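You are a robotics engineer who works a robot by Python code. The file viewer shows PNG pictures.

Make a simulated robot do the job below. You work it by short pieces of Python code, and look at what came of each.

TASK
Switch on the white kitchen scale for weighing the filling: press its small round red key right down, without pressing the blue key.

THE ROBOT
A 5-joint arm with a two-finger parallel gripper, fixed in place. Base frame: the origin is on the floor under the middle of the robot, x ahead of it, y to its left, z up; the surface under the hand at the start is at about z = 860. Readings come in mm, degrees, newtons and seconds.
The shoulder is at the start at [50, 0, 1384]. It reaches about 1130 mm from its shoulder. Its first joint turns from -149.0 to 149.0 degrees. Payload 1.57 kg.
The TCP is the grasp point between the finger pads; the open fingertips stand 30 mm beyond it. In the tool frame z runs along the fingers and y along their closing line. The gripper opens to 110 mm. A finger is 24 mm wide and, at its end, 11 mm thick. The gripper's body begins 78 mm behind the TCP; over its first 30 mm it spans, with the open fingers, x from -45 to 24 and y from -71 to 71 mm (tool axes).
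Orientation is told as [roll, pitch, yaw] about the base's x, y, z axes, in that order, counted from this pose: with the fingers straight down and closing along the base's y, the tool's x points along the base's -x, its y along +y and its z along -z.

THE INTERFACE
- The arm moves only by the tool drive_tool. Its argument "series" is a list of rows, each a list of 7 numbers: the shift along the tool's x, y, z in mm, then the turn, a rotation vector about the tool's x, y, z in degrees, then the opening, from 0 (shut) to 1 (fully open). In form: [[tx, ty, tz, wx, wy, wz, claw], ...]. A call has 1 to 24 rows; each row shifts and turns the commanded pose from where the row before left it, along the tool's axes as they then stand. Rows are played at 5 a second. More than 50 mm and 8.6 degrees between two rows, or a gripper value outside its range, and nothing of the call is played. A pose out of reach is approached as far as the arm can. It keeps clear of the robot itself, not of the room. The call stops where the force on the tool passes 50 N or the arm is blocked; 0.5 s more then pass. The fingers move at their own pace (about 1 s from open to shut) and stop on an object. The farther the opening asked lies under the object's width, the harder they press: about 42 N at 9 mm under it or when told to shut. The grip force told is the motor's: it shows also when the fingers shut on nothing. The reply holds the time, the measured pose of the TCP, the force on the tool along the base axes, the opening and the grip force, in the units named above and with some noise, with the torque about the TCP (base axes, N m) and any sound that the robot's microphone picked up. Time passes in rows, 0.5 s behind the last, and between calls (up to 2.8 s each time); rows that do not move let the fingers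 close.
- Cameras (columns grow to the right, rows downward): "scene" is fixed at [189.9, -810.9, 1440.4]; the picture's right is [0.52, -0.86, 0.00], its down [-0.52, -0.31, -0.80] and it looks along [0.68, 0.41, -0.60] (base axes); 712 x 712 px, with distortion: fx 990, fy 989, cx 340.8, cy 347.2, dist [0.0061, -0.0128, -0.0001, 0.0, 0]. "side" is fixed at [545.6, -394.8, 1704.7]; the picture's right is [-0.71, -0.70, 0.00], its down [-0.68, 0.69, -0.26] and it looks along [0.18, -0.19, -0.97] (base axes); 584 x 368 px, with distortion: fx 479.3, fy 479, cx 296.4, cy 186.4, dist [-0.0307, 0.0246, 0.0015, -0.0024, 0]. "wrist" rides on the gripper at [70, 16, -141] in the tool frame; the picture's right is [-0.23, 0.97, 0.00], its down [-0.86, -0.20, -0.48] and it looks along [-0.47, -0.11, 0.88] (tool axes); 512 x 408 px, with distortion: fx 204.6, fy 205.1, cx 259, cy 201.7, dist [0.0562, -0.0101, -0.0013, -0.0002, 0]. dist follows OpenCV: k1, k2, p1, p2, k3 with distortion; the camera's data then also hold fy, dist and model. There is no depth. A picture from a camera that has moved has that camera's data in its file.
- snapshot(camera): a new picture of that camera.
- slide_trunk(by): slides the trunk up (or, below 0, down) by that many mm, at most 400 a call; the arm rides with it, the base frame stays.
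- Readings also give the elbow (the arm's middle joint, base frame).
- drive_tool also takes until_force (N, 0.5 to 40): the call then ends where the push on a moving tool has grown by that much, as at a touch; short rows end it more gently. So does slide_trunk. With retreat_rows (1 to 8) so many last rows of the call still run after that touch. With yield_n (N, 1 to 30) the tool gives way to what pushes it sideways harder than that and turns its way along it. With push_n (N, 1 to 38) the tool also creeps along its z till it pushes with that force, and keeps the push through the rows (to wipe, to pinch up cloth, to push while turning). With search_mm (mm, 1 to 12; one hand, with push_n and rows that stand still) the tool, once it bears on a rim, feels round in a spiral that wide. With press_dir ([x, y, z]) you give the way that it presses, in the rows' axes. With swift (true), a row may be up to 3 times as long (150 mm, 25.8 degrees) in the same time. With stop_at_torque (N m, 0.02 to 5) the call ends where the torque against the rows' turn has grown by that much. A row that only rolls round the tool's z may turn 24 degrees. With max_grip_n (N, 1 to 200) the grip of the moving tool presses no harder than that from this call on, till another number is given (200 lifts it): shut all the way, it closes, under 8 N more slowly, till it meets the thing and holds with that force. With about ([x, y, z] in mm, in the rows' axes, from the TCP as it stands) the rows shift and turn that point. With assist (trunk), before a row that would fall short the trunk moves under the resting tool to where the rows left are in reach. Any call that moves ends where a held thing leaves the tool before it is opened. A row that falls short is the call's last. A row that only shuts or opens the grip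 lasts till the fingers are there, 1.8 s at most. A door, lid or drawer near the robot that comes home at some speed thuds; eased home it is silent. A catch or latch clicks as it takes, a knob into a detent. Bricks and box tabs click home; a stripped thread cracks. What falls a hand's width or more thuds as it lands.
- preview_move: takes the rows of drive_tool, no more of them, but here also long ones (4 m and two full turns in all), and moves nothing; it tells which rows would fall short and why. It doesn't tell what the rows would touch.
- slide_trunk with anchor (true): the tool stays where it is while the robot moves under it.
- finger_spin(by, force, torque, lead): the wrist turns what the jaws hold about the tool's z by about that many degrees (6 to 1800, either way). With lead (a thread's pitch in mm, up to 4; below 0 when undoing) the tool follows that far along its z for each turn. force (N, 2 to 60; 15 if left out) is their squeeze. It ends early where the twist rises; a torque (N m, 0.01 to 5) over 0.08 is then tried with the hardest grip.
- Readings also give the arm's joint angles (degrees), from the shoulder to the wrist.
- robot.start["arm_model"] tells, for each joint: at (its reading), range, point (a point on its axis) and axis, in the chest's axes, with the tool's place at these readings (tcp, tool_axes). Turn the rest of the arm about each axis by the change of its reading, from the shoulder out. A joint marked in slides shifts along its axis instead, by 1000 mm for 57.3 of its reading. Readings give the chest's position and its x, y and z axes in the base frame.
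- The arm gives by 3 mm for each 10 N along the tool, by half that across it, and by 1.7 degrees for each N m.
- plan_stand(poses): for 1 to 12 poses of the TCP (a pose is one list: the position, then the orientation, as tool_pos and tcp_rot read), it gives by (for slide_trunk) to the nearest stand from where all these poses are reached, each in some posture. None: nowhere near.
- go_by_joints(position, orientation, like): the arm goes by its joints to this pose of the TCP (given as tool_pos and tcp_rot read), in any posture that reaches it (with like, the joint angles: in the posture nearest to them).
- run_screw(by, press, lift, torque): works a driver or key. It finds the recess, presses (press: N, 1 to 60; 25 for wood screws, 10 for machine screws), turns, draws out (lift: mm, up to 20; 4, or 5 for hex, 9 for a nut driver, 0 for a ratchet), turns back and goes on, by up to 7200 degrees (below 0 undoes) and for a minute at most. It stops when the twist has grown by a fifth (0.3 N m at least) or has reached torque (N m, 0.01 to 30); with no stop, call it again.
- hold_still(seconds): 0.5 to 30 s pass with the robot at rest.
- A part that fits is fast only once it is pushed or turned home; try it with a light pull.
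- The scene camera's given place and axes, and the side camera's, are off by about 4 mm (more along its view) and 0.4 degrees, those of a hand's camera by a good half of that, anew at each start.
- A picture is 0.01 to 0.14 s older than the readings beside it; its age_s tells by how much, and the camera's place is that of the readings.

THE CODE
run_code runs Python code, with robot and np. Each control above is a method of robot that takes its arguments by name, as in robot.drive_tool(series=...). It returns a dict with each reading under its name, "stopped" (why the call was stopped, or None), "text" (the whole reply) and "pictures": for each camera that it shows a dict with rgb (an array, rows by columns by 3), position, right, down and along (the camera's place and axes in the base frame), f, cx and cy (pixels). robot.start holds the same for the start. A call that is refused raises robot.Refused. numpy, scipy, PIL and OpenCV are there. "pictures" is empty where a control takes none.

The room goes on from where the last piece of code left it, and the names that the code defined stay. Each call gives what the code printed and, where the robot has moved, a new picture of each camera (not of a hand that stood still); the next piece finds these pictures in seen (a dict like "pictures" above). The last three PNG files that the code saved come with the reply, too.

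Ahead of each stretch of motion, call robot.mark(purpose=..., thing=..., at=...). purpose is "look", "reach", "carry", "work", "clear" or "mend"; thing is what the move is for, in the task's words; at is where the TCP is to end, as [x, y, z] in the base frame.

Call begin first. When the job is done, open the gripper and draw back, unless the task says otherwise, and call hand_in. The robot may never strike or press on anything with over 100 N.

Request:
begin()

```text
The code runs in /workdir/runs/start0.
time_s: 0.0
tool_pos: [717.8, -387.7, 1146.0]
tcp_rot: [0.0, 0.0, 0.0]
ft_force: [-0.3, 0.0, 0.9]
wrist_torque: [0.02, 0.02, 0.01]
gripper_width: 109.8
gripper_force: 0.1
joint angles: [30.2, 0.0, 0.0, 14.5, 0.0, -90.0, -30.2]
elbow: [629.9, -338.1, 1385.3]
trunk travel left (down, up): [-879.0, 91.0]
chest position: [-0.6, 0.4, 1384.2]
chest axes: [[1.0, 0.0, 0.0001], [0.0, 1.0, 0.0], [-0.0001, 0.0, 1.0]]
at 0 s; pictures: scene, wrist, side
```

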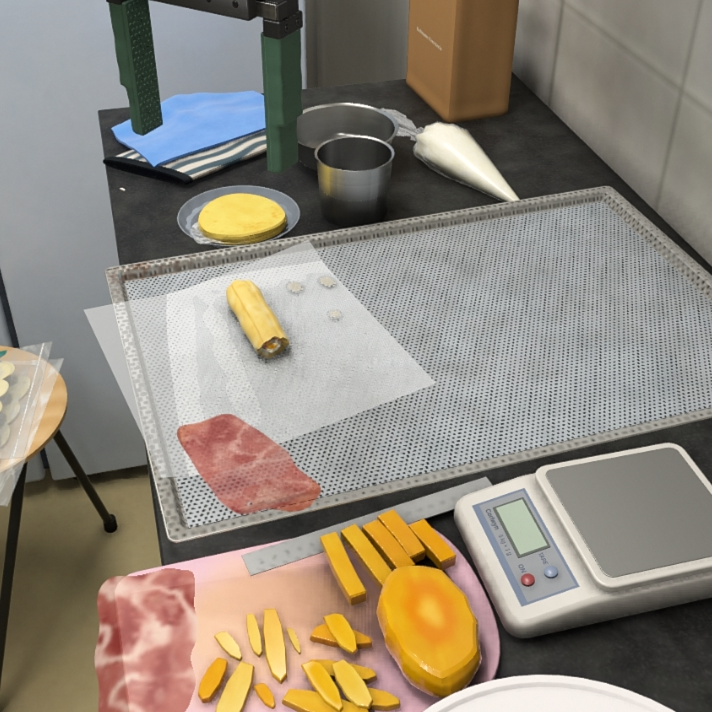

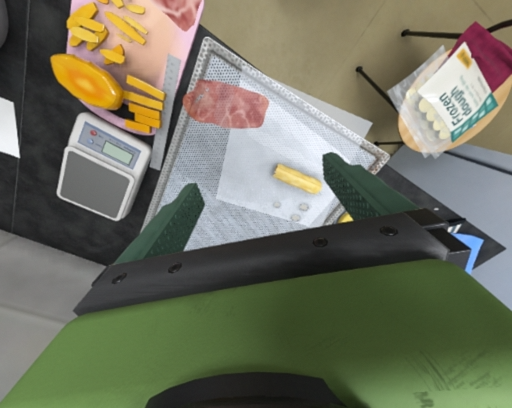

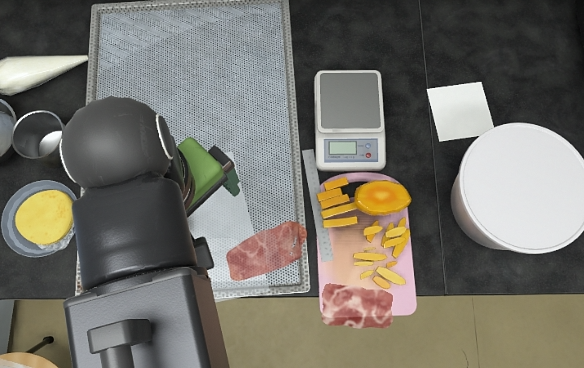

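```python
import cv2, json
from PIL import Image
S=robot.start
print(S.keys())
print(S['arm_model'])
P=S['pictures']
for k,p in P.items():
    print(k,{a:b for a,b in p.items() if a!='rgb'})
def crop(p,box,s,name):
    im=Image.fromarray(p['rgb']).crop(box)
    im=im.resize((im.width*s,im.height*s),Image.BICUBIC); im.save(name)
crop(P['scene'],(450,470,610,650),6,'a.png')
crop(P['side'],(305,120,395,180),10,'b.png')
crop(P['wrist'],(60,105,160,185),10,'c.png')
```

```text
dict_keys(['stopped', 'text', 'time_s', 'tool_pos', 'tcp_rot', 'ft_force', 'wrist_torque', 'gripper_width', 'gripper_force', 'joint angles', 'elbow', 'trunk travel left (down, up)', 'chest position', 'chest axes', 'pictures', 'arm_model'])
{'at': [30.21, 0.0, 0.0, 14.49, -0.01, -90.0, -30.2], 'range': [[-147.0, 147.0], [0.0, 0.0], [0.0, 0.0], [0.0, 22.0], [-164.0, 164.0], [-115.0, 115.0], [-172.0, 172.0]], 'point': [[50.1, 0.0, -109.9], [50.1, 0.0, 0.1], [395.8, -201.2, 0.1], [631.6, -338.5, 0.1], [631.6, -338.5, 0.1], [718.0, -388.8, 0.1], [718.0, -388.8, -64.9]], 'axis': [[-0.0001, 0.0, -1.0], [0.0, 0.0, 0.0], [0.0, 0.0, 0.0], [0.8642, -0.5031, -0.0001], [0.8642, -0.5031, -0.0001], [-0.5031, -0.8642, 0.0001], [-0.0001, -0.0001, -1.0]], 'slides': [False, False, False, True, False, False, False], 'tcp': [718.0, -388.8, -237.9], 'tool_axes': [[-1.0, 0.0001, 0.0001], [0.0001, 1.0, -0.0001], [-0.0001, -0.0001, -1.0]]}
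scene {'position': array([ 189.9, -810.9, 1440.4]), 'right': array([ 0.5164, -0.8564,  0.    ]), 'down': array([-0.5156, -0.3109, -0.7984]), 'along': array([ 0.6838,  0.4123, -0.6021]), 'f': 990.0, 'cx': 340.8, 'cy': 347.2, 'fy': 989.0, 'dist': array([ 0.0061, -0.0128, -0.0001,  0.    ,  0.    ]), 'model': 'radial', 'age_s': 0.036}
wrist {'position': array([ 647.3, -373.6, 1286.7]), 'right': array([2.265e-01, 9.740e-01, 5.000e-04]), 'down': array([ 0.8543, -0.199 ,  0.4801]), 'along': array([ 0.4678, -0.1083, -0.8772]), 'f': 204.6, 'cx': 259.0, 'cy': 201.7, 'fy': 205.1, 'dist': array([ 0.0562, -0.0101, -0.0013, -0.0002,  0.    ]), 'model': 'radial', 'age_s': 0.024}
side {'position': array([ 545.6, -394.8, 1704.7]), 'right': array([-0.714 , -0.7002,  0.    ]), 'down': array([-0.6758,  0.6891, -0.2617]), 'along': array([ 0.1833, -0.1869, -0.9651]), 'f': 479.3, 'cx': 296.4, 'cy': 186.4, 'fy': 479.0, 'dist': array([-0.0307,  0.0246,  0.0015, -0.0024,  0.    ]), 'model': 'radial', 'age_s': 0.039}
at 0 s; pictures: a.png, b.png, c.png
```

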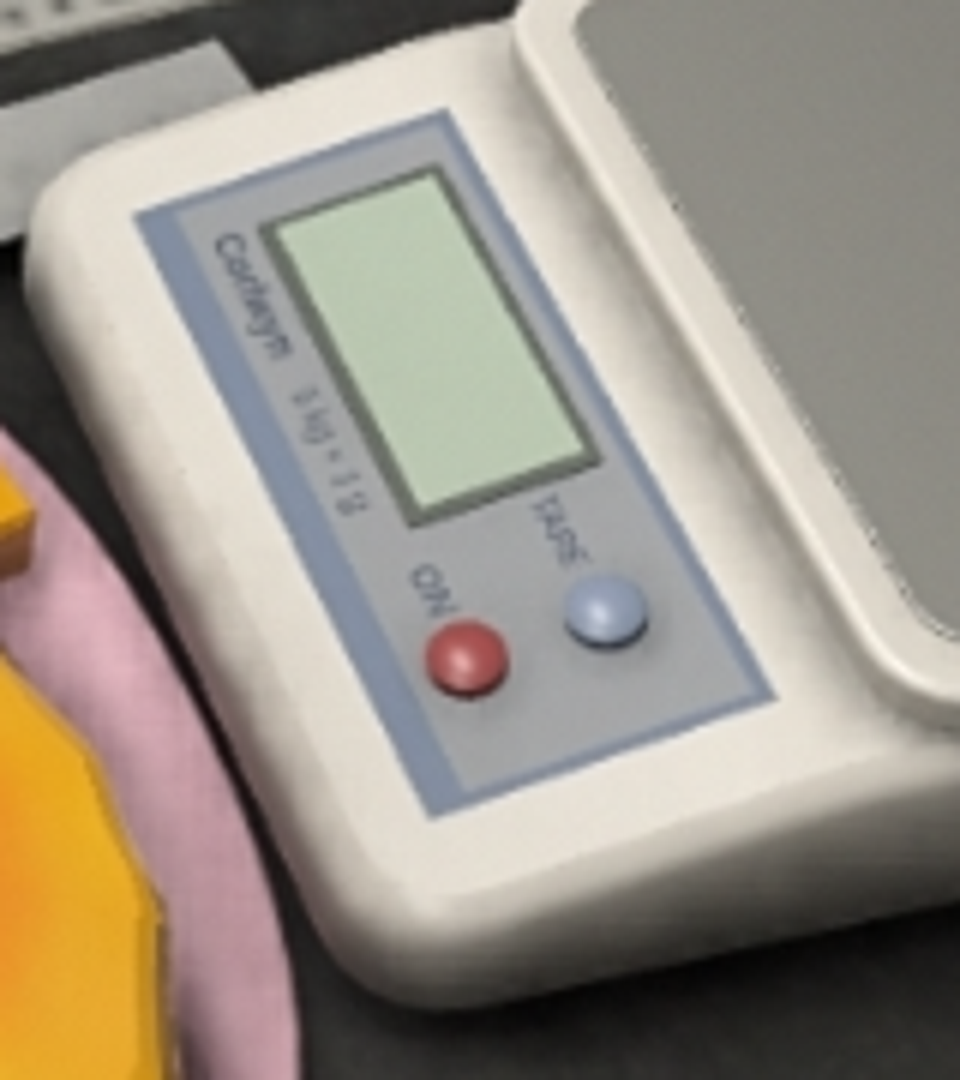

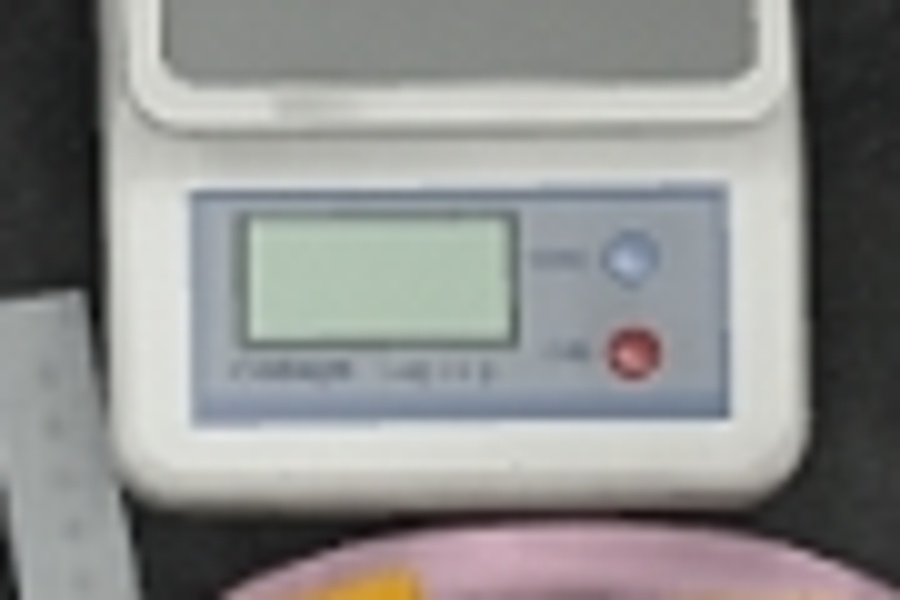

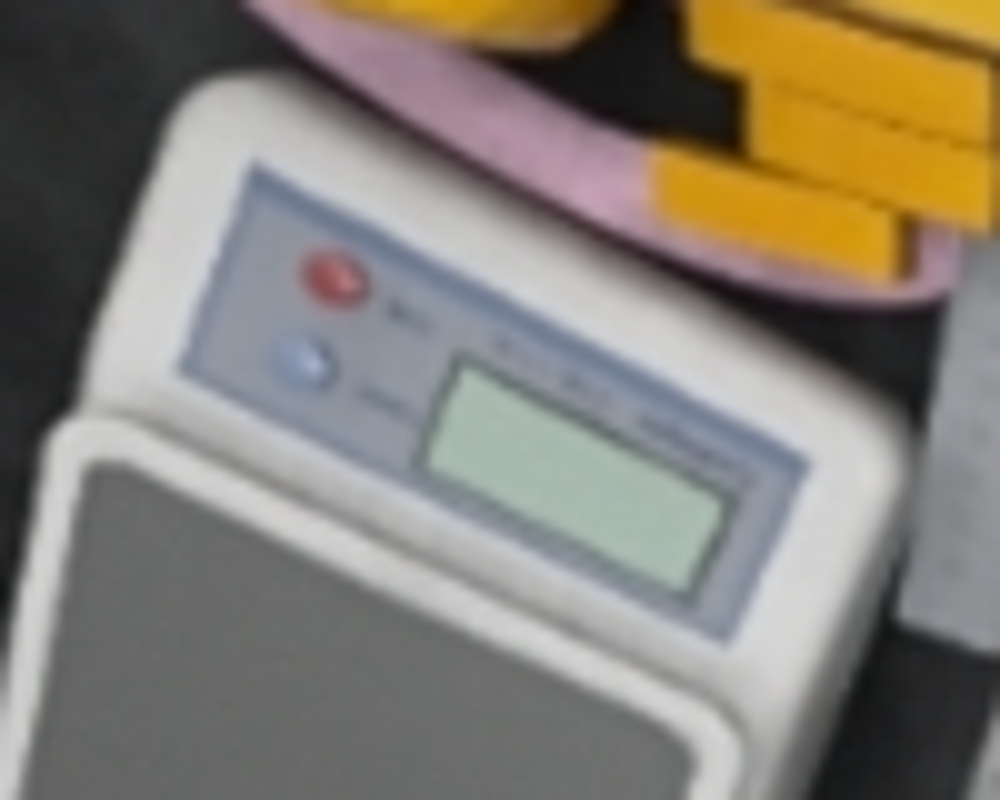

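```python
np.set_printoptions(precision=2,suppress=True)
def K(p): return np.array([[p['f'],0,p['cx']],[0,p['fy'],p['cy']],[0,0,1.]])
def RM(p): return np.array([p['right'],p['down'],p['along']])
def ray(p,uv):
    n=cv2.undistortPoints(np.array([[uv]],float),K(p),np.array(p['dist'],float))[0,0]
    d=RM(p).T@np.array([n[0],n[1],1]); return np.array(p['position']),d/np.linalg.norm(d)
def proj(p,X):
    X=np.atleast_2d(X).astype(float); c=(X-p['position'])@RM(p).T
    return cv2.projectPoints(c,np.zeros(3),np.zeros(3),K(p),np.array(p['dist'],float))[0][:,0]
def tri(obs):
    A=np.zeros((3,3));b=np.zeros(3);rs=[ray(p,uv) for p,uv in obs]
    for o,d in rs:
        M=np.eye(3)-np.outer(d,d);A+=M;b+=M@o
    X=np.linalg.solve(A,b)
    return X,[round(float(np.linalg.norm(np.cross(X-o,d))),1) for o,d in rs]
def un(uv,box,s): return ((uv[0]+.5)/s-.5+box[0],(uv[1]+.5)/s-.5+box[1])
pts={'red':[(467,656),(634,352),(335,278)],'blue':[(606,609),(631,257),(304,362)],
'FL':[(133,215),(193,422),(812,463)],'FR':[(433,820),(731,419),(254,160)],'BR':[(778,698),(728,183),(177,374)],'BL':[(447,108),(190,189),(730,646)],
'dFL':[(259,226),(240,347),(738,492)],'dFR':[(413,529),(518,347),(460,350)],'dBR':[(603,461),(518,211),(412,468)],'dBL':[(440,163),(240,212),(690,606)]}
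obs0={}
for k,v in pts.items():
    o=[(P['scene'],un(v[0],(450,470),6)),(P['side'],un(v[1],(305,120),10)),(P['wrist'],un(v[2],(60,105),10))]
    obs0[k]=o
    print(k,*tri(o),'|',tri(o[:2])[0],tri([o[0],o[2]])[0])
crop(P['scene'],(90,0,330,190),4,'a.png')
crop(P['wrist'],(90,130,440,300),3,'c.png')
```

```text
red [ 651.56 -685.71  887.27] [1.0, 1.4, 0.9] | [ 650.52 -685.85  889.02] [ 652.54 -685.71  886.88]
blue [ 663.65 -697.68  890.59] [1.2, 1.3, 0.8] | [ 662.69 -697.82  892.31] [ 664.6  -697.73  890.22]
FL [ 699.68 -621.04  884.55] [0.2, 1.4, 1.2] | [ 698.4  -621.12  885.73] [ 700.7  -621.    884.11]
FR [ 630.99 -690.47  882.53] [1.1, 1.3, 0.7] | [ 630.17 -690.57  884.01] [ 631.88 -690.59  882.23]
BR [ 660.65 -720.04  891.66] [1.1, 1.5, 1.0] | [ 659.42 -720.1   893.72] [ 661.73 -720.02  891.21]
BL [ 728.85 -650.24  893.17] [1.0, 1.3, 0.9] | [ 727.71 -650.52  894.84] [ 729.85 -650.16  892.72]
dFL [ 702.41 -636.33  887.71] [1.0, 0.9, 0.7] | [ 701.67 -636.61  889.04] [ 703.13 -636.26  887.39]
dFR [ 667.4  -672.3   886.14] [1.0, 1.5, 0.9] | [ 666.34 -672.41  887.67] [ 668.43 -672.4   885.77]
dBR [ 684.33 -689.33  891.84] [0.9, 1.7, 1.1] | [ 682.89 -689.41  893.74] [ 685.56 -689.34  891.34]
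dBL [ 719.54 -653.35  893.06] [0.8, 1.4, 1.0] | [ 718.22 -653.59  894.81] [ 720.65 -653.25  892.56]
at 0 s; pictures: a.png, c.png
```

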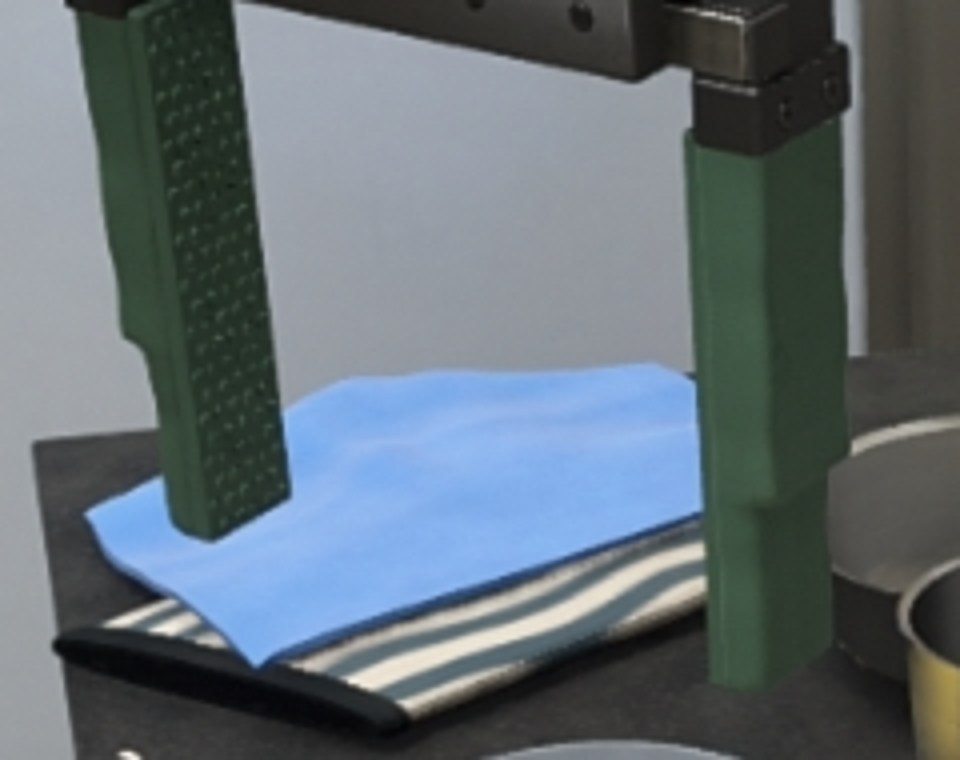

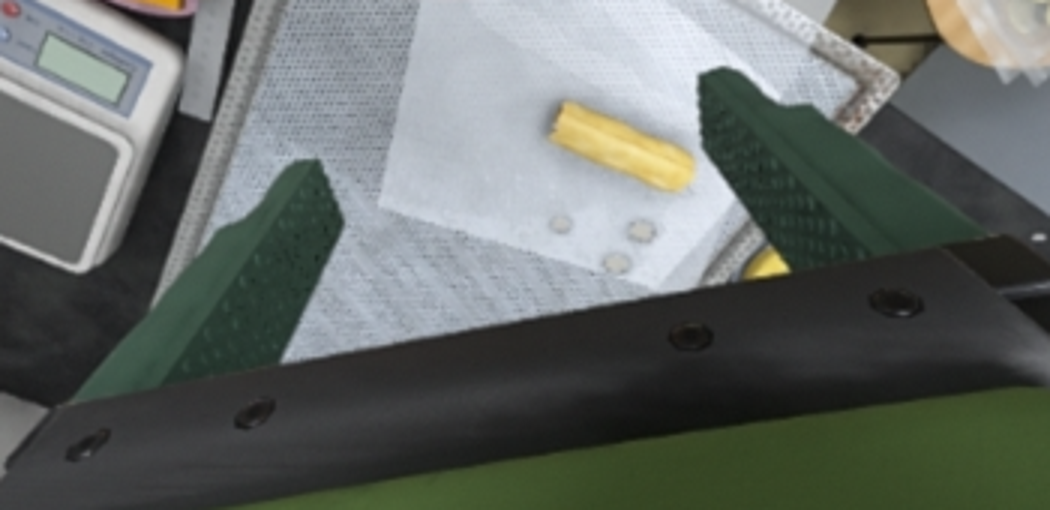

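```python
from scipy.spatial.transform import Rotation as Ro
from PIL import ImageDraw
R0=np.diag([-1.,1,-1])
def Rt(rpy): return Ro.from_euler('xyz',rpy,degrees=True).as_matrix()@R0
def rpy(R): return Ro.from_matrix(R@R0.T).as_euler('xyz',degrees=True)
X={k:tri(o)[0] for k,o in obs0.items()}
C=np.array([X[k] for k in ('FL','FR','BR','BL')]);c0=C.mean(0)
n=np.linalg.svd(C-c0)[2][2]; n*=np.sign(n[2])
u=(X['BR']-X['FR']+X['BL']-X['FL']); u-=n*(u@n); u/=np.linalg.norm(u); v=np.cross(n,u)
print('n',n,np.degrees(np.arccos(n[2])),'u',u,'v',v)
for k in X: print(k,np.array([u,v,n])@(X[k]-c0))
def overlay(p,box,s,name,polys=(),dots=()):
    im=Image.fromarray(p['rgb']).crop(box); im=im.resize((im.width*s,im.height*s),Image.BICUBIC); d=ImageDraw.Draw(im)
    f=lambda Q:[tuple(q) for q in (proj(p,Q)-np.array(box[:2])+.5)*s-.5]
    for Q in polys:
        q=f(Q); d.line(q+q[:1],fill=(255,255,0),width=1)
    for Q in dots:
        x,y=f(Q)[0]; d.ellipse((x-3,y-3,x+3,y+3),outline=(0,255,255))
    im.save(name)
def tips(r):
    R=Rt(r['tcp_rot']);t=np.array(r['tool_pos']);w=max(r['gripper_width'],0)/2
    return [np.array([[12,s*w,30],[12,s*(w+11),30],[-12,s*(w+11),30],[-12,s*w,30]])@R.T+t for s in (1,-1)]
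overlay(P['scene'],(110,80,320,190),5,'a.png',tips(S))
overlay(P['wrist'],(160,140,370,220),5,'b.png',tips(S))
Rg=np.column_stack([-u,v,-n]); print(np.linalg.det(Rg),rpy(Rg))
tcp_touch=X['red']+n*(1+30)-u*6
print(tcp_touch)
print(robot.plan_stand(poses=[list(tcp_touch+n*h)+list(rpy(Rg)) for h in (-5,40,100)]))
```

```text
n [-0.16  0.13  0.98] 12.102718033037158 u [ 0.69 -0.69  0.21] v [0.7  0.71 0.02]
red [ -9.3  -30.9    1.85]
blue [  8.02 -30.83   1.55]
FL [-21.28  48.84   0.09]
FR [-21.23 -48.84  -0.09]
BR [ 21.63 -48.8    0.09]
BL [20.88 48.8  -0.09]
dFL [-8.16 39.97  0.69]
dFR [ -7.85 -10.25  -0.  ]
dBR [ 16.82 -10.32   0.55]
dBL [16.57 40.04  0.88]
1.0 [  1.11 -12.05 -44.97]
[ 642.41 -677.42  916.32]
{'stopped': None, 'text': 'by: None', 'by': None, 'pictures': {}}
at 0 s; pictures: scene, wrist, side, a.png, b.png
```

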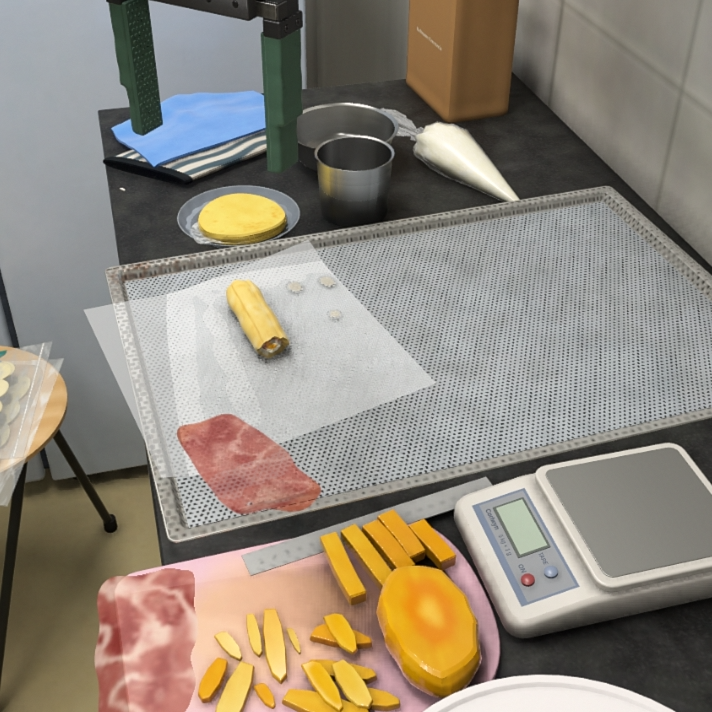

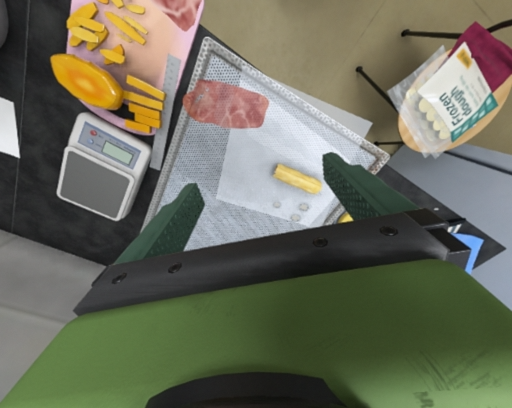

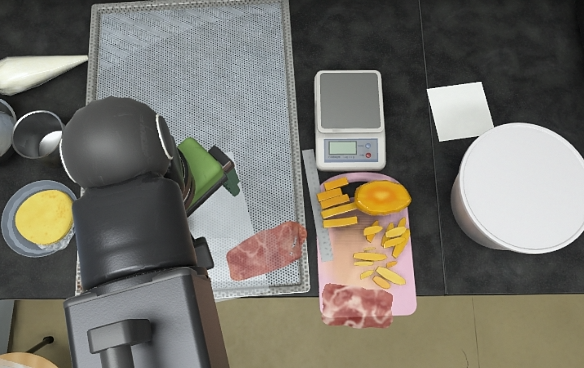

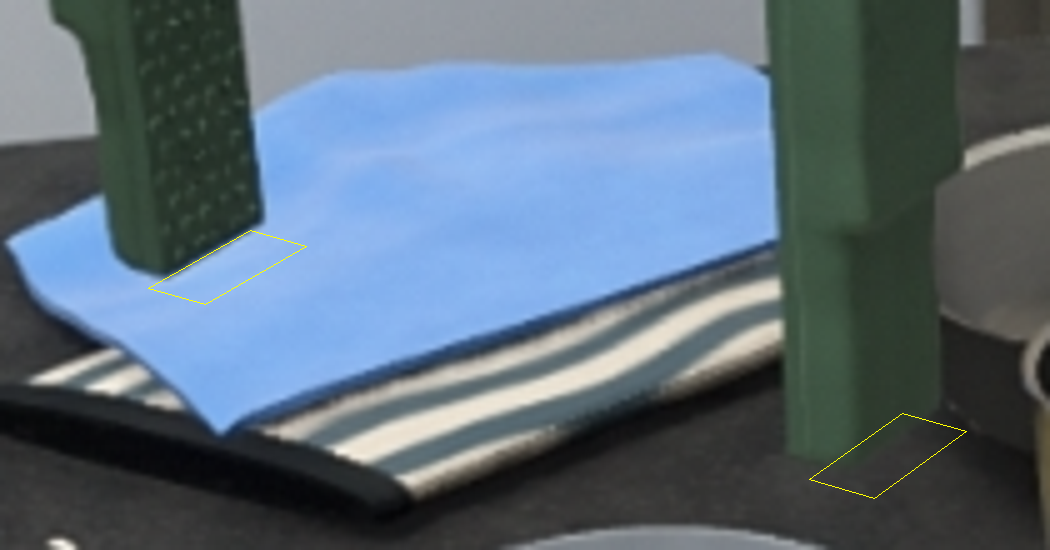

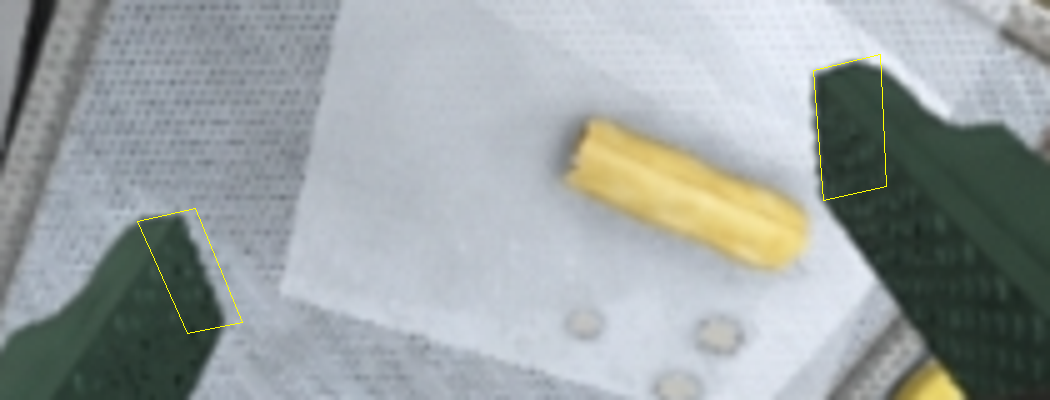

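```python
for h in (-5,0,20,40,60,100):
    print(h,robot.plan_stand(poses=[list(tcp_touch+n*h)+list(rpy(Rg))])['text'])
print(robot.plan_stand(poses=[list(tcp_touch+n*h)+list(rpy(Rg)) for h in (-5,40)])['text'])
def rows_from(p0,Ra,poses):
    rows=[];p=np.array(p0,float);R=Ra
    for q,Q,g in poses:
        rows.append([*map(float,R.T@(q-p)),*map(float,Ro.from_matrix(R.T@Q).as_rotvec(degrees=True)),float(g)]);p=q;R=Q
    return rows
def line(p0,Ra,p1,Rb,N,g):
    rv=Ro.from_matrix(Ra.T@Rb).as_rotvec();out=[]
    for i in range(1,N+1):
        t=i/N;s=t*t*(3-2*t)
        out.append((np.array(p0)+(np.array(p1)-p0)*s,Ra@Ro.from_rotvec(rv*s).as_matrix(),g))
    return out
p0=np.array(S['tool_pos']);Ra=Rt(S['tcp_rot'])
rows=rows_from(p0,Ra,line(p0,Ra,tcp_touch+n*35,Rg,16,0))
print(robot.preview_move(series=rows)['text'])
```

```text
-5 by: None
0 by: None
20 by: None
40 by: None
60 by: None
100 by: None
by: None
would fall short: row 2, 3, 4, 5, 6, 7, 8, 9, 10, 11, 12, 13, 14, 15 (row 2: the arm can't take that pose from this posture; short by 12.0 mm and 1.0 degrees; the last pose is in reach with the trunk moved by -200.0 mm; with assist the robot looks for a place from which the rows are in reach)
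at 0 s; pictures: scene, wrist, side
```

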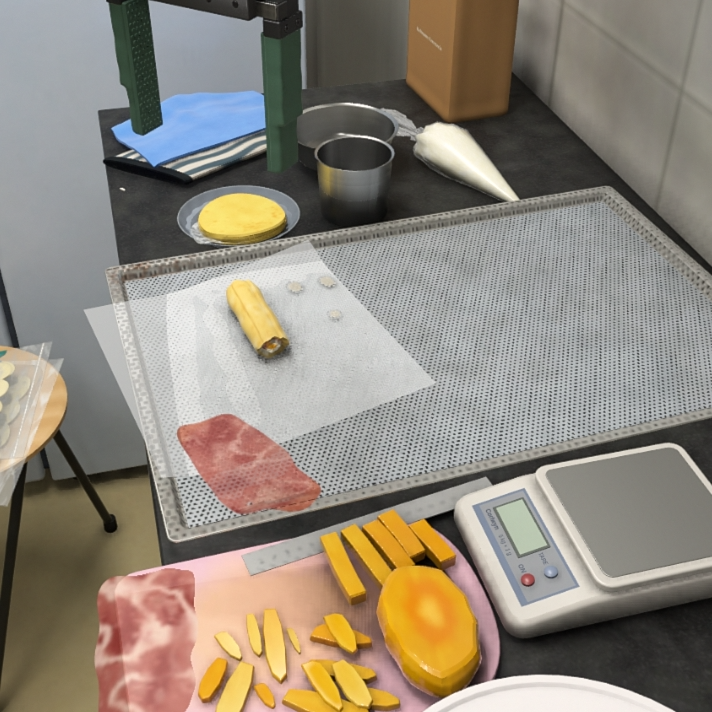

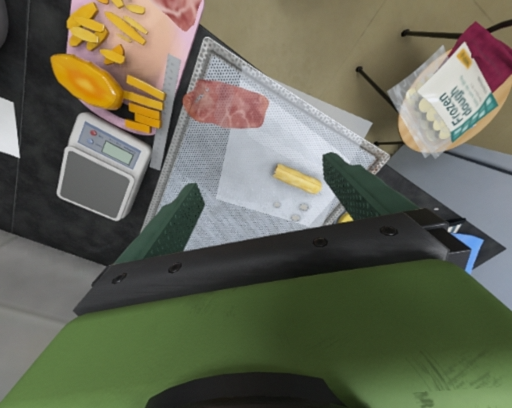

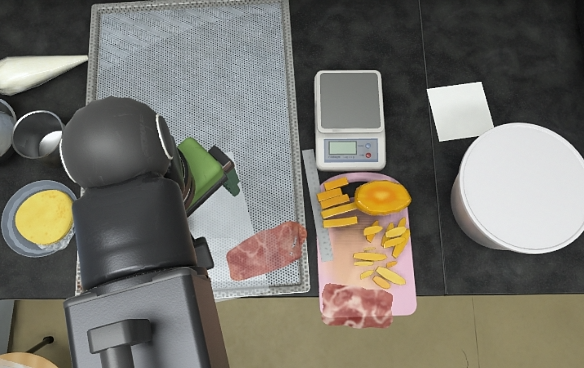

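```python
for dz in (2,5,10,30):
    print(dz,robot.preview_move(series=[[0,0,dz,0,0,0,1]])['text'])
L=238.0
def level(poses,zw): return [(np.array([q[0],q[1],zw+L*Q[2,2]]),Q,g) for q,Q,g in poses]
zw=p0[2]+L
rows=rows_from(p0,Ra,level(line(p0,Ra,tcp_touch,Rg,12,0),zw))
print(np.array(rows))
print(robot.preview_move(series=rows)['text'])
# heights of neighbours
print('mango',tri([(P['scene'],(430,610)),(P['side'],(385,196)),(P['wrist'],(88,82))]))
print('tub rim ray', [ (lambda o,d:o+d*(z-o[2])/d[2])(*ray(P['side'],(460,185))) for z in (900,1000,1050)])
```

```text
2 every row is in reach
5 would fall short: row 1 (row 1: the arm can't take that pose from this posture; short by 5.0 mm and 0.0 degrees; no clear posture reaches the last pose from here; with assist the robot looks for a place from which the rows are in reach)
10 would fall short: row 1 (row 1: the arm can't take that pose from this posture; short by 10.0 mm and 0.0 degrees; no clear posture reaches the last pose from here; with assist the robot looks for a place from which the rows are in reach)
30 would fall short: row 1 (row 1: the arm can't take that pose from this posture; short by 30.0 mm and 0.0 degrees; no clear posture reaches the last pose from here; with assist the robot looks for a place from which the rows are in reach)
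[[  1.48  -5.7   -0.     0.07  -0.23   0.88   0.  ]
 [  3.86 -15.82  -0.02   0.2   -0.65   2.43   0.  ]
 [  4.81 -24.13  -0.08   0.3   -0.97   3.67   0.  ]
 [  4.07 -30.57  -0.13   0.38  -1.22   4.6    0.  ]
 [  1.82 -34.95  -0.12   0.43  -1.39   5.22   0.  ]
 [ -1.47 -37.05  -0.01   0.46  -1.47   5.53   0.  ]
 [ -5.05 -36.74   0.21   0.46  -1.47   5.53   0.  ]
 [ -8.09 -34.05   0.5    0.43  -1.39   5.22   0.  ]
 [ -9.83 -29.23   0.76   0.38  -1.22   4.6    0.  ]
 [ -9.69 -22.61   0.88   0.3   -0.97   3.67   0.  ]
 [ -7.35 -14.52   0.75   0.2   -0.65   2.43   0.  ]
 [ -2.88  -5.13   0.31   0.07  -0.23   0.88   0.  ]]
every row is in reach
mango (array([ 581.11, -642.84,  897.79]), [3.4, 5.7, 5.0])
tub rim ray [array([ 495.77, -753.16,  900.  ]), array([ 501.96, -708.63, 1000.  ]), array([ 505.06, -686.36, 1050.  ])]
at 0 s; pictures: scene, wrist, side
```

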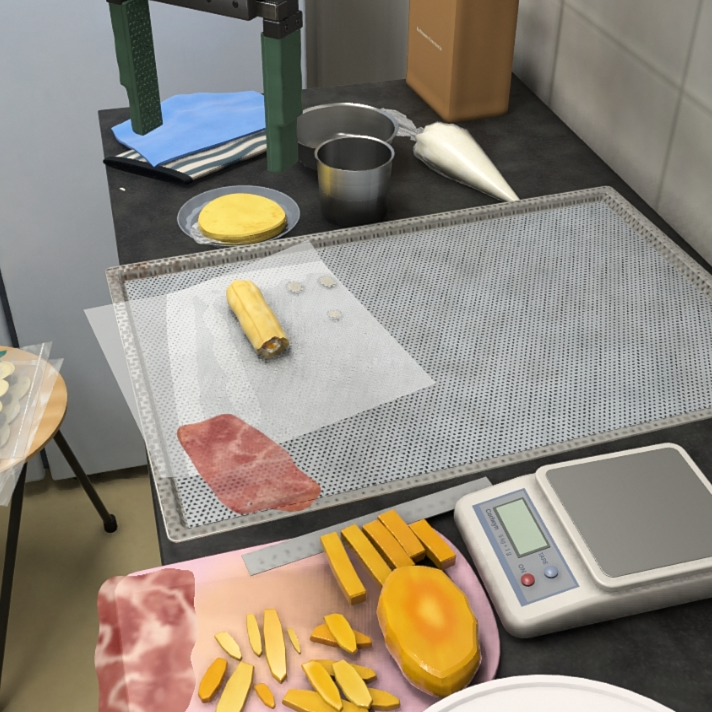

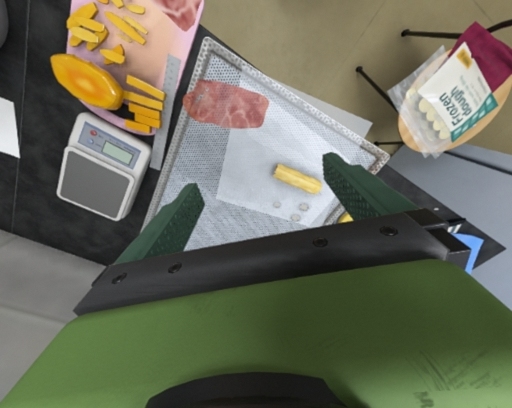

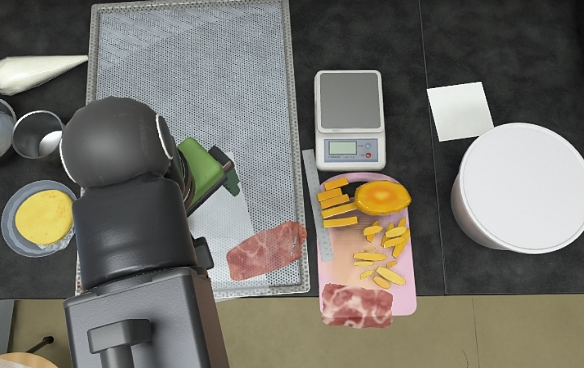

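```python
Rg=Rt([0.3,-11.3,-45.0])
key_top=X['red']+n*1.0
contact_tool=np.array([-6.5,-4.0,30.0])
tcp_touch=key_top-Rg@contact_tool
poses=level(line(p0,Ra,tcp_touch,Rg,12,0),zw)
rows=rows_from(p0,Ra,poses)
print(robot.preview_move(series=rows)['text'],tcp_touch)
robot.mark(purpose="reach",thing="red key of the kitchen scale",at=[float(x) for x in poses[-1][0]])
r=robot.drive_tool(series=rows);print(r['text'])
```

```text
every row is in reach [ 645.45 -674.2   916.41]
time_s: 3.0
tool_pos: [645.9, -675.3, 1150.5]
tcp_rot: [0.3, -11.5, -44.9]
ft_force: [-0.5, 0.7, -0.4]
wrist_torque: [0.01, 0.01, 0.01]
gripper_width: 0.0
gripper_force: 30.0
joint angles: [48.9, 0.0, 0.0, 19.1, 1.1, -78.6, -4.2]
elbow: [544.6, -567.4, 1383.4]
joints allow a turn about the tool's z of: [170.0, -160.0]
trunk travel left (down, up): [-879.0, 91.0]
chest position: [-0.6, 0.4, 1383.8]
chest axes: [[1.0, 0.0, 0.0001], [0.0, 1.0, 0.0], [-0.0001, 0.0, 1.0]]
at 3 s; pictures: scene, wrist, side
```

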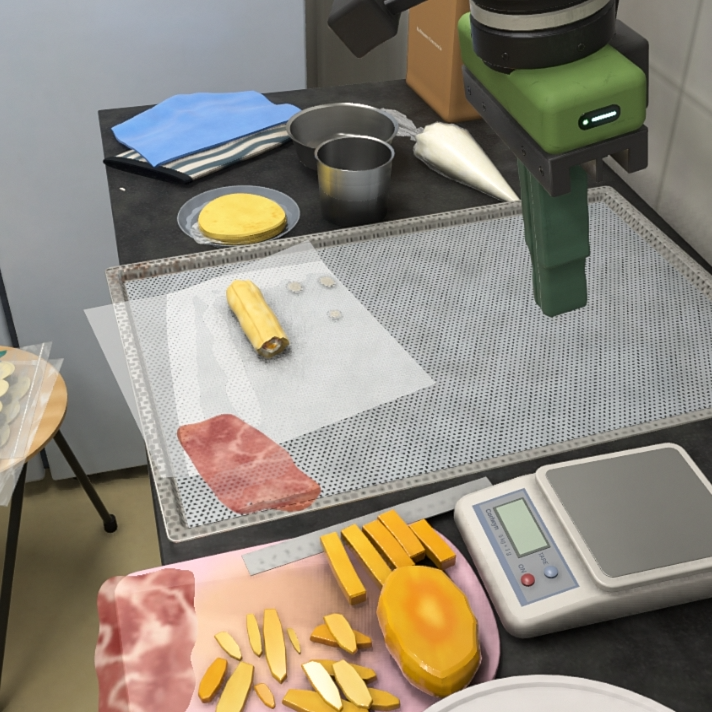

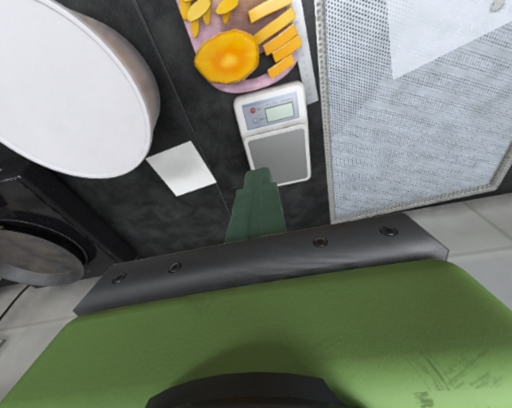

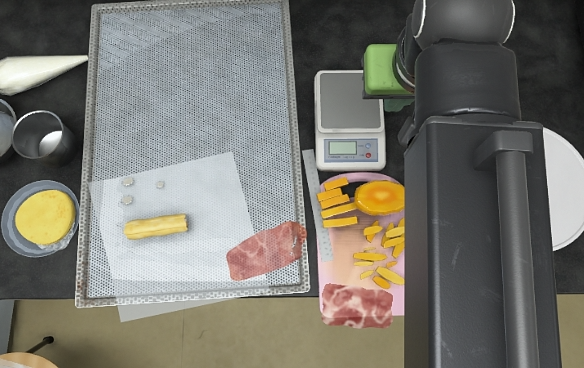

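```python
P1=dict(seen);r1=r
overlay(P1['wrist'],(225,75,320,200),8,'a.png',tips(r)+[C],[X['red'],X['blue']])
overlay(P1['scene'],(510,240,610,340),8,'b.png',tips(r))
def onz(p,uv,z):
    o,d=ray(p,uv);return o+d*(z-o[2])/d[2]
def circ(Q):
    Q=np.array(Q)[:,:2];s=np.linalg.lstsq(np.c_[2*Q,np.ones(len(Q))],(Q**2).sum(1),rcond=None)[0];return s[:2],np.sqrt(s[2]+s[:2]@s[:2])
for z in (940,970,1000,1030,1060):
    print(z,circ([onz(P['side'],q,z) for q in [(460,180),(520,123),(535,252),(480,137),(480,230)]]),circ([onz(P1['wrist'],q,z) for q in [(151,135),(100,178),(120,60),(50,0),(0,143)]]))
```

```text
940 (array([ 418.06, -812.49]), np.float64(111.57635478741156)) (array([ 406.31, -818.35]), np.float64(122.25700503061069))
970 (array([ 423.07, -796.11]), np.float64(107.19909488991118)) (array([ 422.62, -798.51]), np.float64(111.26596472219394))
1000 (array([ 428.07, -779.72]), np.float64(102.8218349924216)) (array([ 438.92, -778.68]), np.float64(100.2749244137788))
1030 (array([ 433.07, -763.33]), np.float64(98.4445750949283)) (array([ 455.23, -758.84]), np.float64(89.28388410536591))
1060 (array([ 438.08, -746.95]), np.float64(94.0673151974388)) (array([ 471.54, -739.  ]), np.float64(78.29284379695024))
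at 3 s; pictures: a.png, b.png
```

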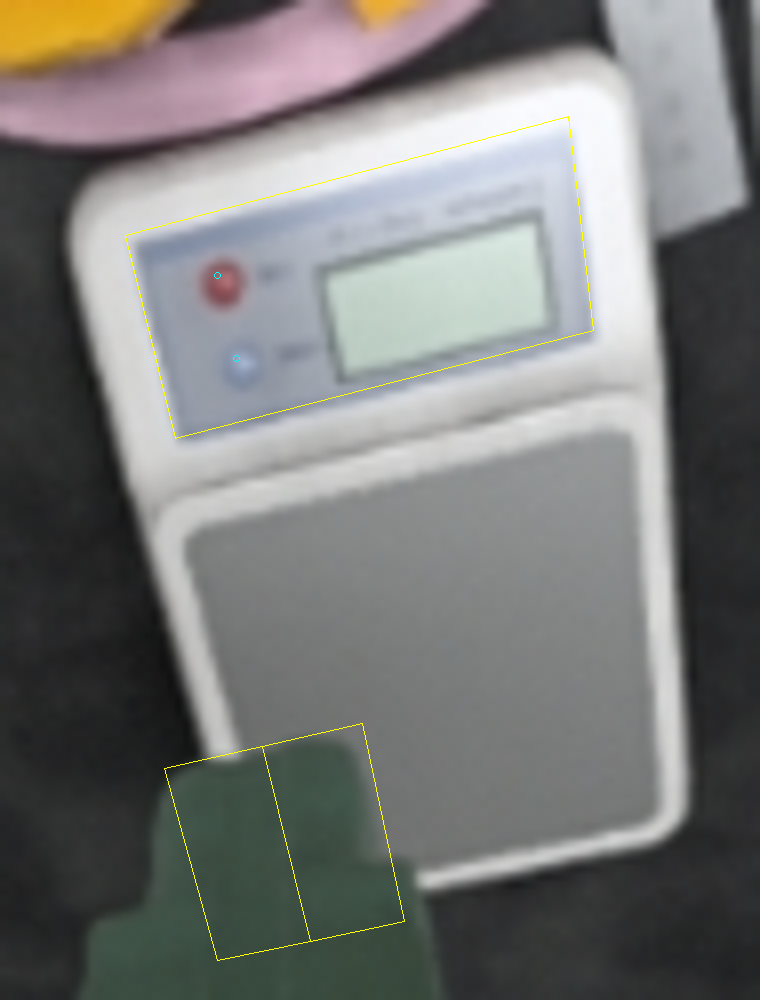

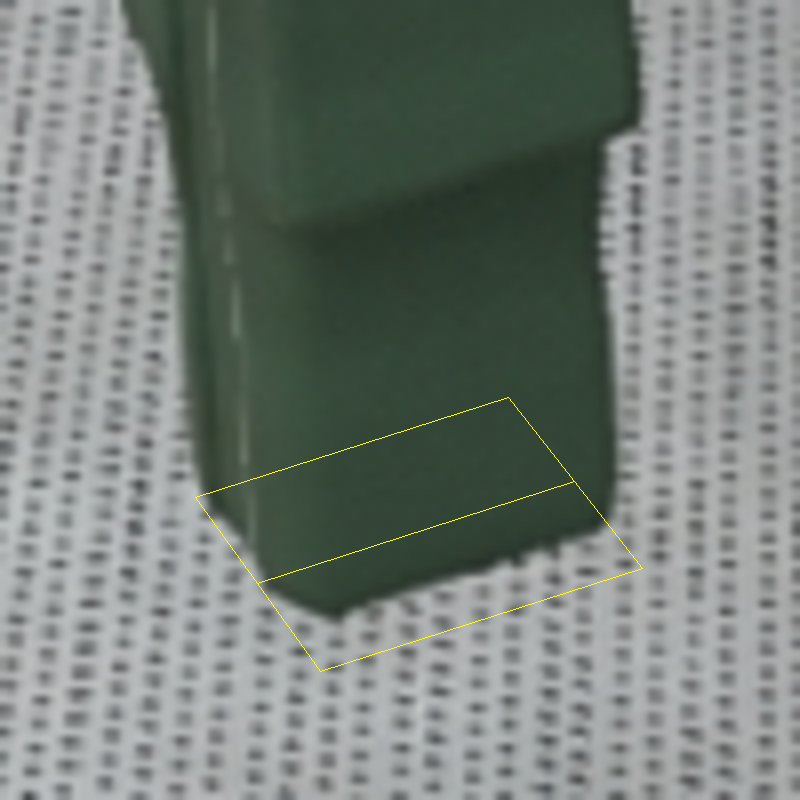

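```python
robot.mark(purpose="reach",thing="red key of the kitchen scale",at=[645.9,-675.3,961.5])
r=robot.slide_trunk(by=-189);print(r['text']);r2=r
```

```text
time_s: 5.6
tool_pos: [645.3, -675.5, 962.6]
tcp_rot: [0.2, -11.6, -44.9]
ft_force: [0.0, 0.0, -0.4]
wrist_torque: [0.01, 0.01, 0.05]
gripper_width: 0.0
gripper_force: 30.2
joint angles: [48.9, 0.0, 0.0, 19.1, 1.0, -78.6, -4.1]
elbow: [543.2, -568.3, 1194.1]
trunk travel left (down, up): [-690.0, 280.0]
chest position: [0.4, 0.1, 1195.8]
chest axes: [[1.0, 0.0, 0.0001], [0.0, 1.0, 0.0], [-0.0001, 0.0, 1.0]]
at 6 s; pictures: scene, wrist, side
```

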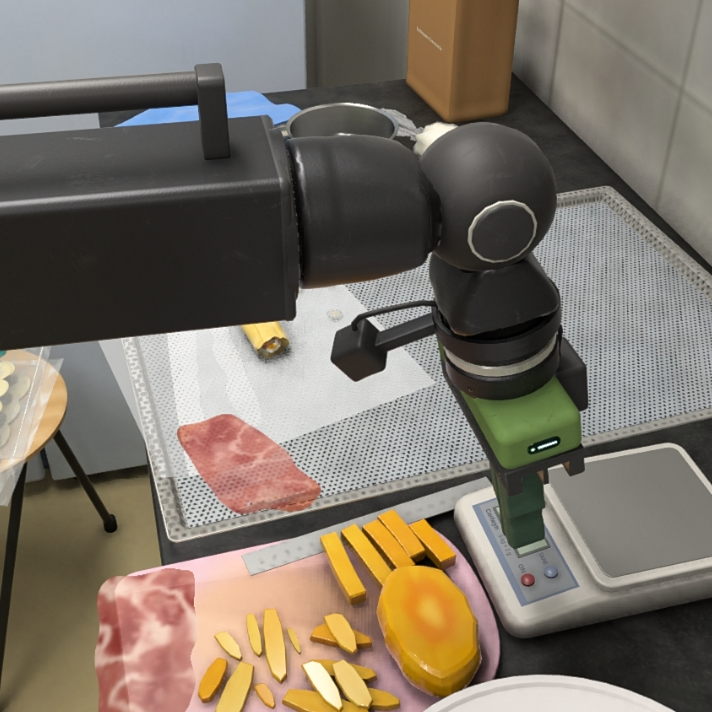

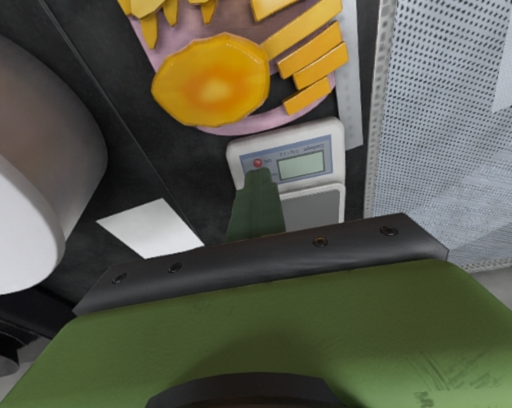

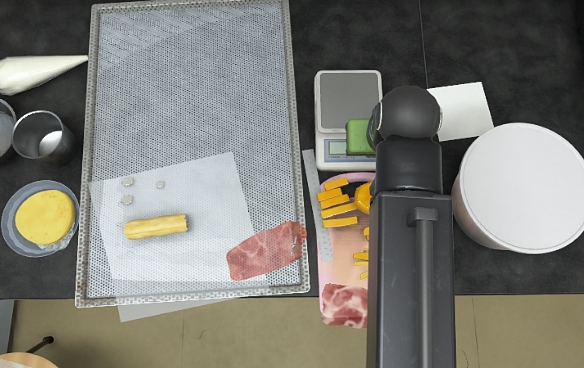

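```python
P2=dict(seen)
overlay(P2['wrist'],(225,125,345,205),9,'a.png',tips(r)+[C],[X['red'],X['blue']])
dz=r['tool_pos'][2]-tcp_touch[2]
overlay(P2['scene'],(485,505,585,610),9,'b.png',tips(r)+[t-[0,0,dz] for t in tips(r)],[X['red'],X['blue']])
crop(P2['scene'],(485,505,585,610),9,'c.png')
```

```text
at 6 s; pictures: a.png, b.png, c.png
```

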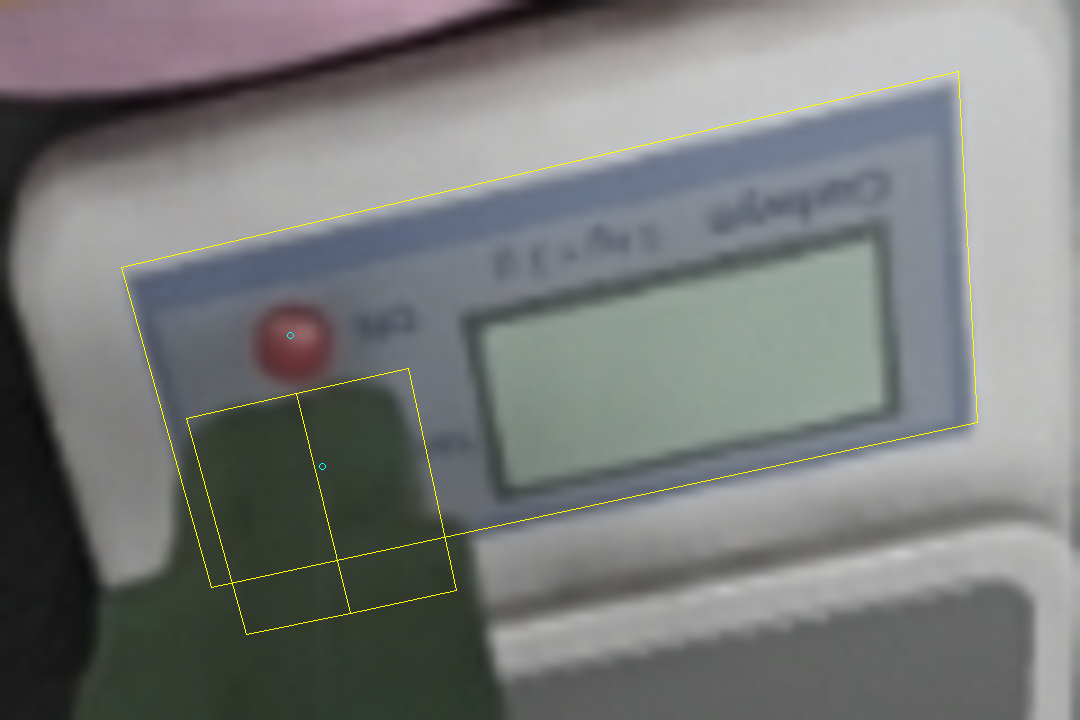

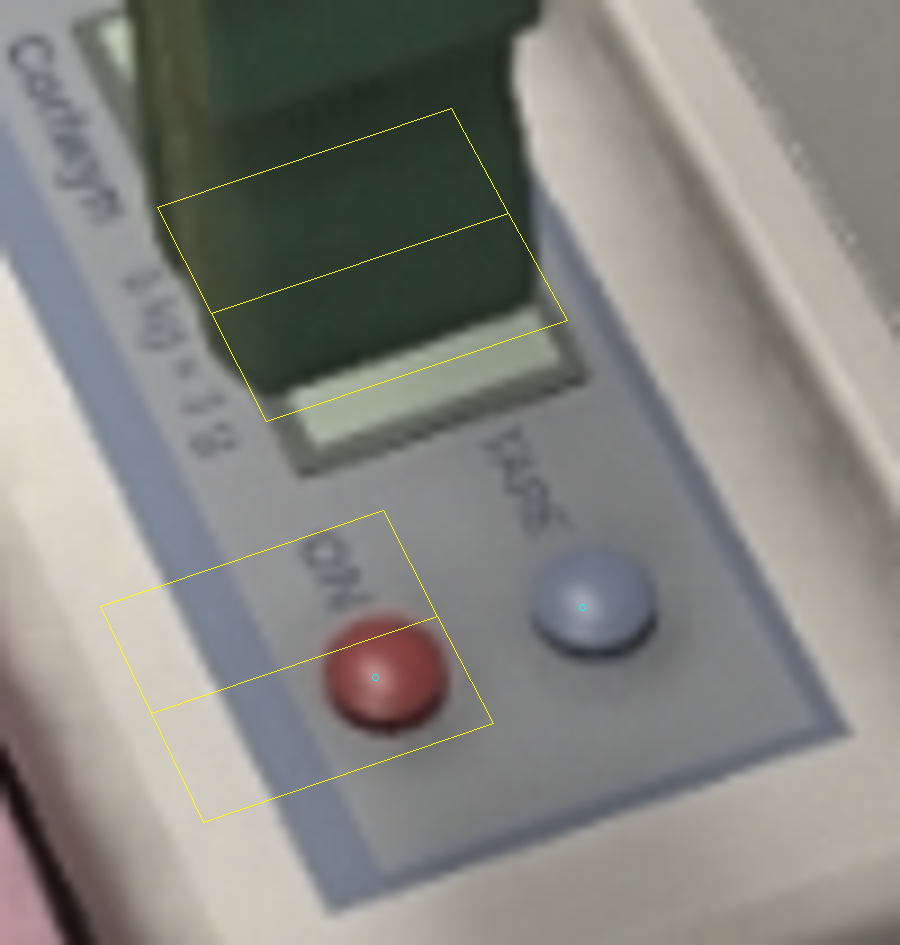

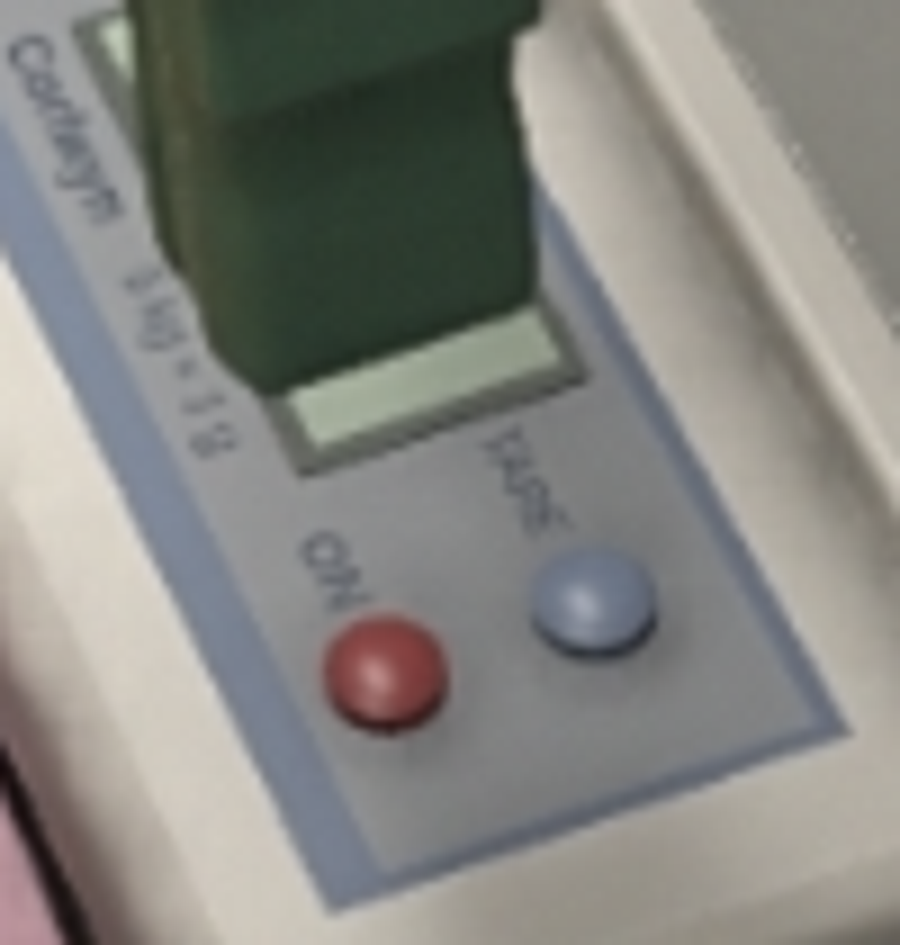

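```python
o1=(P1['wrist'],un((223,284),(225,75),8));o2=(P2['wrist'],un((293,343),(225,125),9))
Rn=Rt(r['tcp_rot']);tn=np.array(r['tool_pos'])
for name,o in [('all',obs0['red']+[o1,o2]),('wrist',[obs0['red'][2],o1,o2]),('scene+w2',[obs0['red'][0],o2])]:
    Y,e=tri(o);top=Y+n*1.0
    c=Rn.T@(top-tn);dn=Rn.T@np.array([0,0,-1.]);h=(c[2]-30)/dn[2]
    print(name,Y,e,'drop',round(h,1),'contact',c-h*dn)
```

```text
all [ 652.17 -686.01  887.24] [0.5, 2.0, 0.8, 1.5, 0.4] drop 46.2 contact [-6.16 -2.72 30.  ]
wrist [ 653.01 -686.86  885.48] [0.9, 0.9, 0.3] drop 48.2 contact [-7.38 -2.73 30.  ]
scene+w2 [ 652.24 -686.16  887.87] [0.0, 0.0] drop 45.6 contact [-6.33 -2.78 30.  ]
at 6 s; pictures: none, as the robot has not moved
```

```python
robot.mark(purpose="work",thing="red key of the kitchen scale",at=[645.3,-675.5,913.5])
r=robot.slide_trunk(by=-53,until_force=7);print(r['text']);r3=r
s=robot.snapshot(camera='scene');crop(s['pictures']['scene'],(470,485,590,625),7,'a.png')
s=robot.snapshot(camera='wrist');crop(s['pictures']['wrist'],(220,135,380,245),6,'b.png')
```

```text
time_s: 9.4
tool_pos: [645.8, -675.6, 913.8]
tcp_rot: [0.2, -11.9, -44.9]
ft_force: [0.1, 0.7, 10.7]
wrist_torque: [-0.1, -0.1, 0.01]
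gripper_width: 0.0
gripper_force: 30.8
joint angles: [48.9, 0.0, 0.0, 19.0, 1.0, -78.2, -4.1]
elbow: [546.0, -568.4, 1146.7]
trunk travel left (down, up): [-641.0, 329.0]
chest position: [-0.8, 1.2, 1145.1]
chest axes: [[1.0, 0.0, 0.0007], [0.0, 1.0, -0.0007], [-0.0007, 0.0007, 1.0]]
heard: click
stopped: the force on the tool changed by as much as was asked; the commanded pose is now the measured one
at 9 s; pictures: scene, wrist, side, a.png, b.png
```

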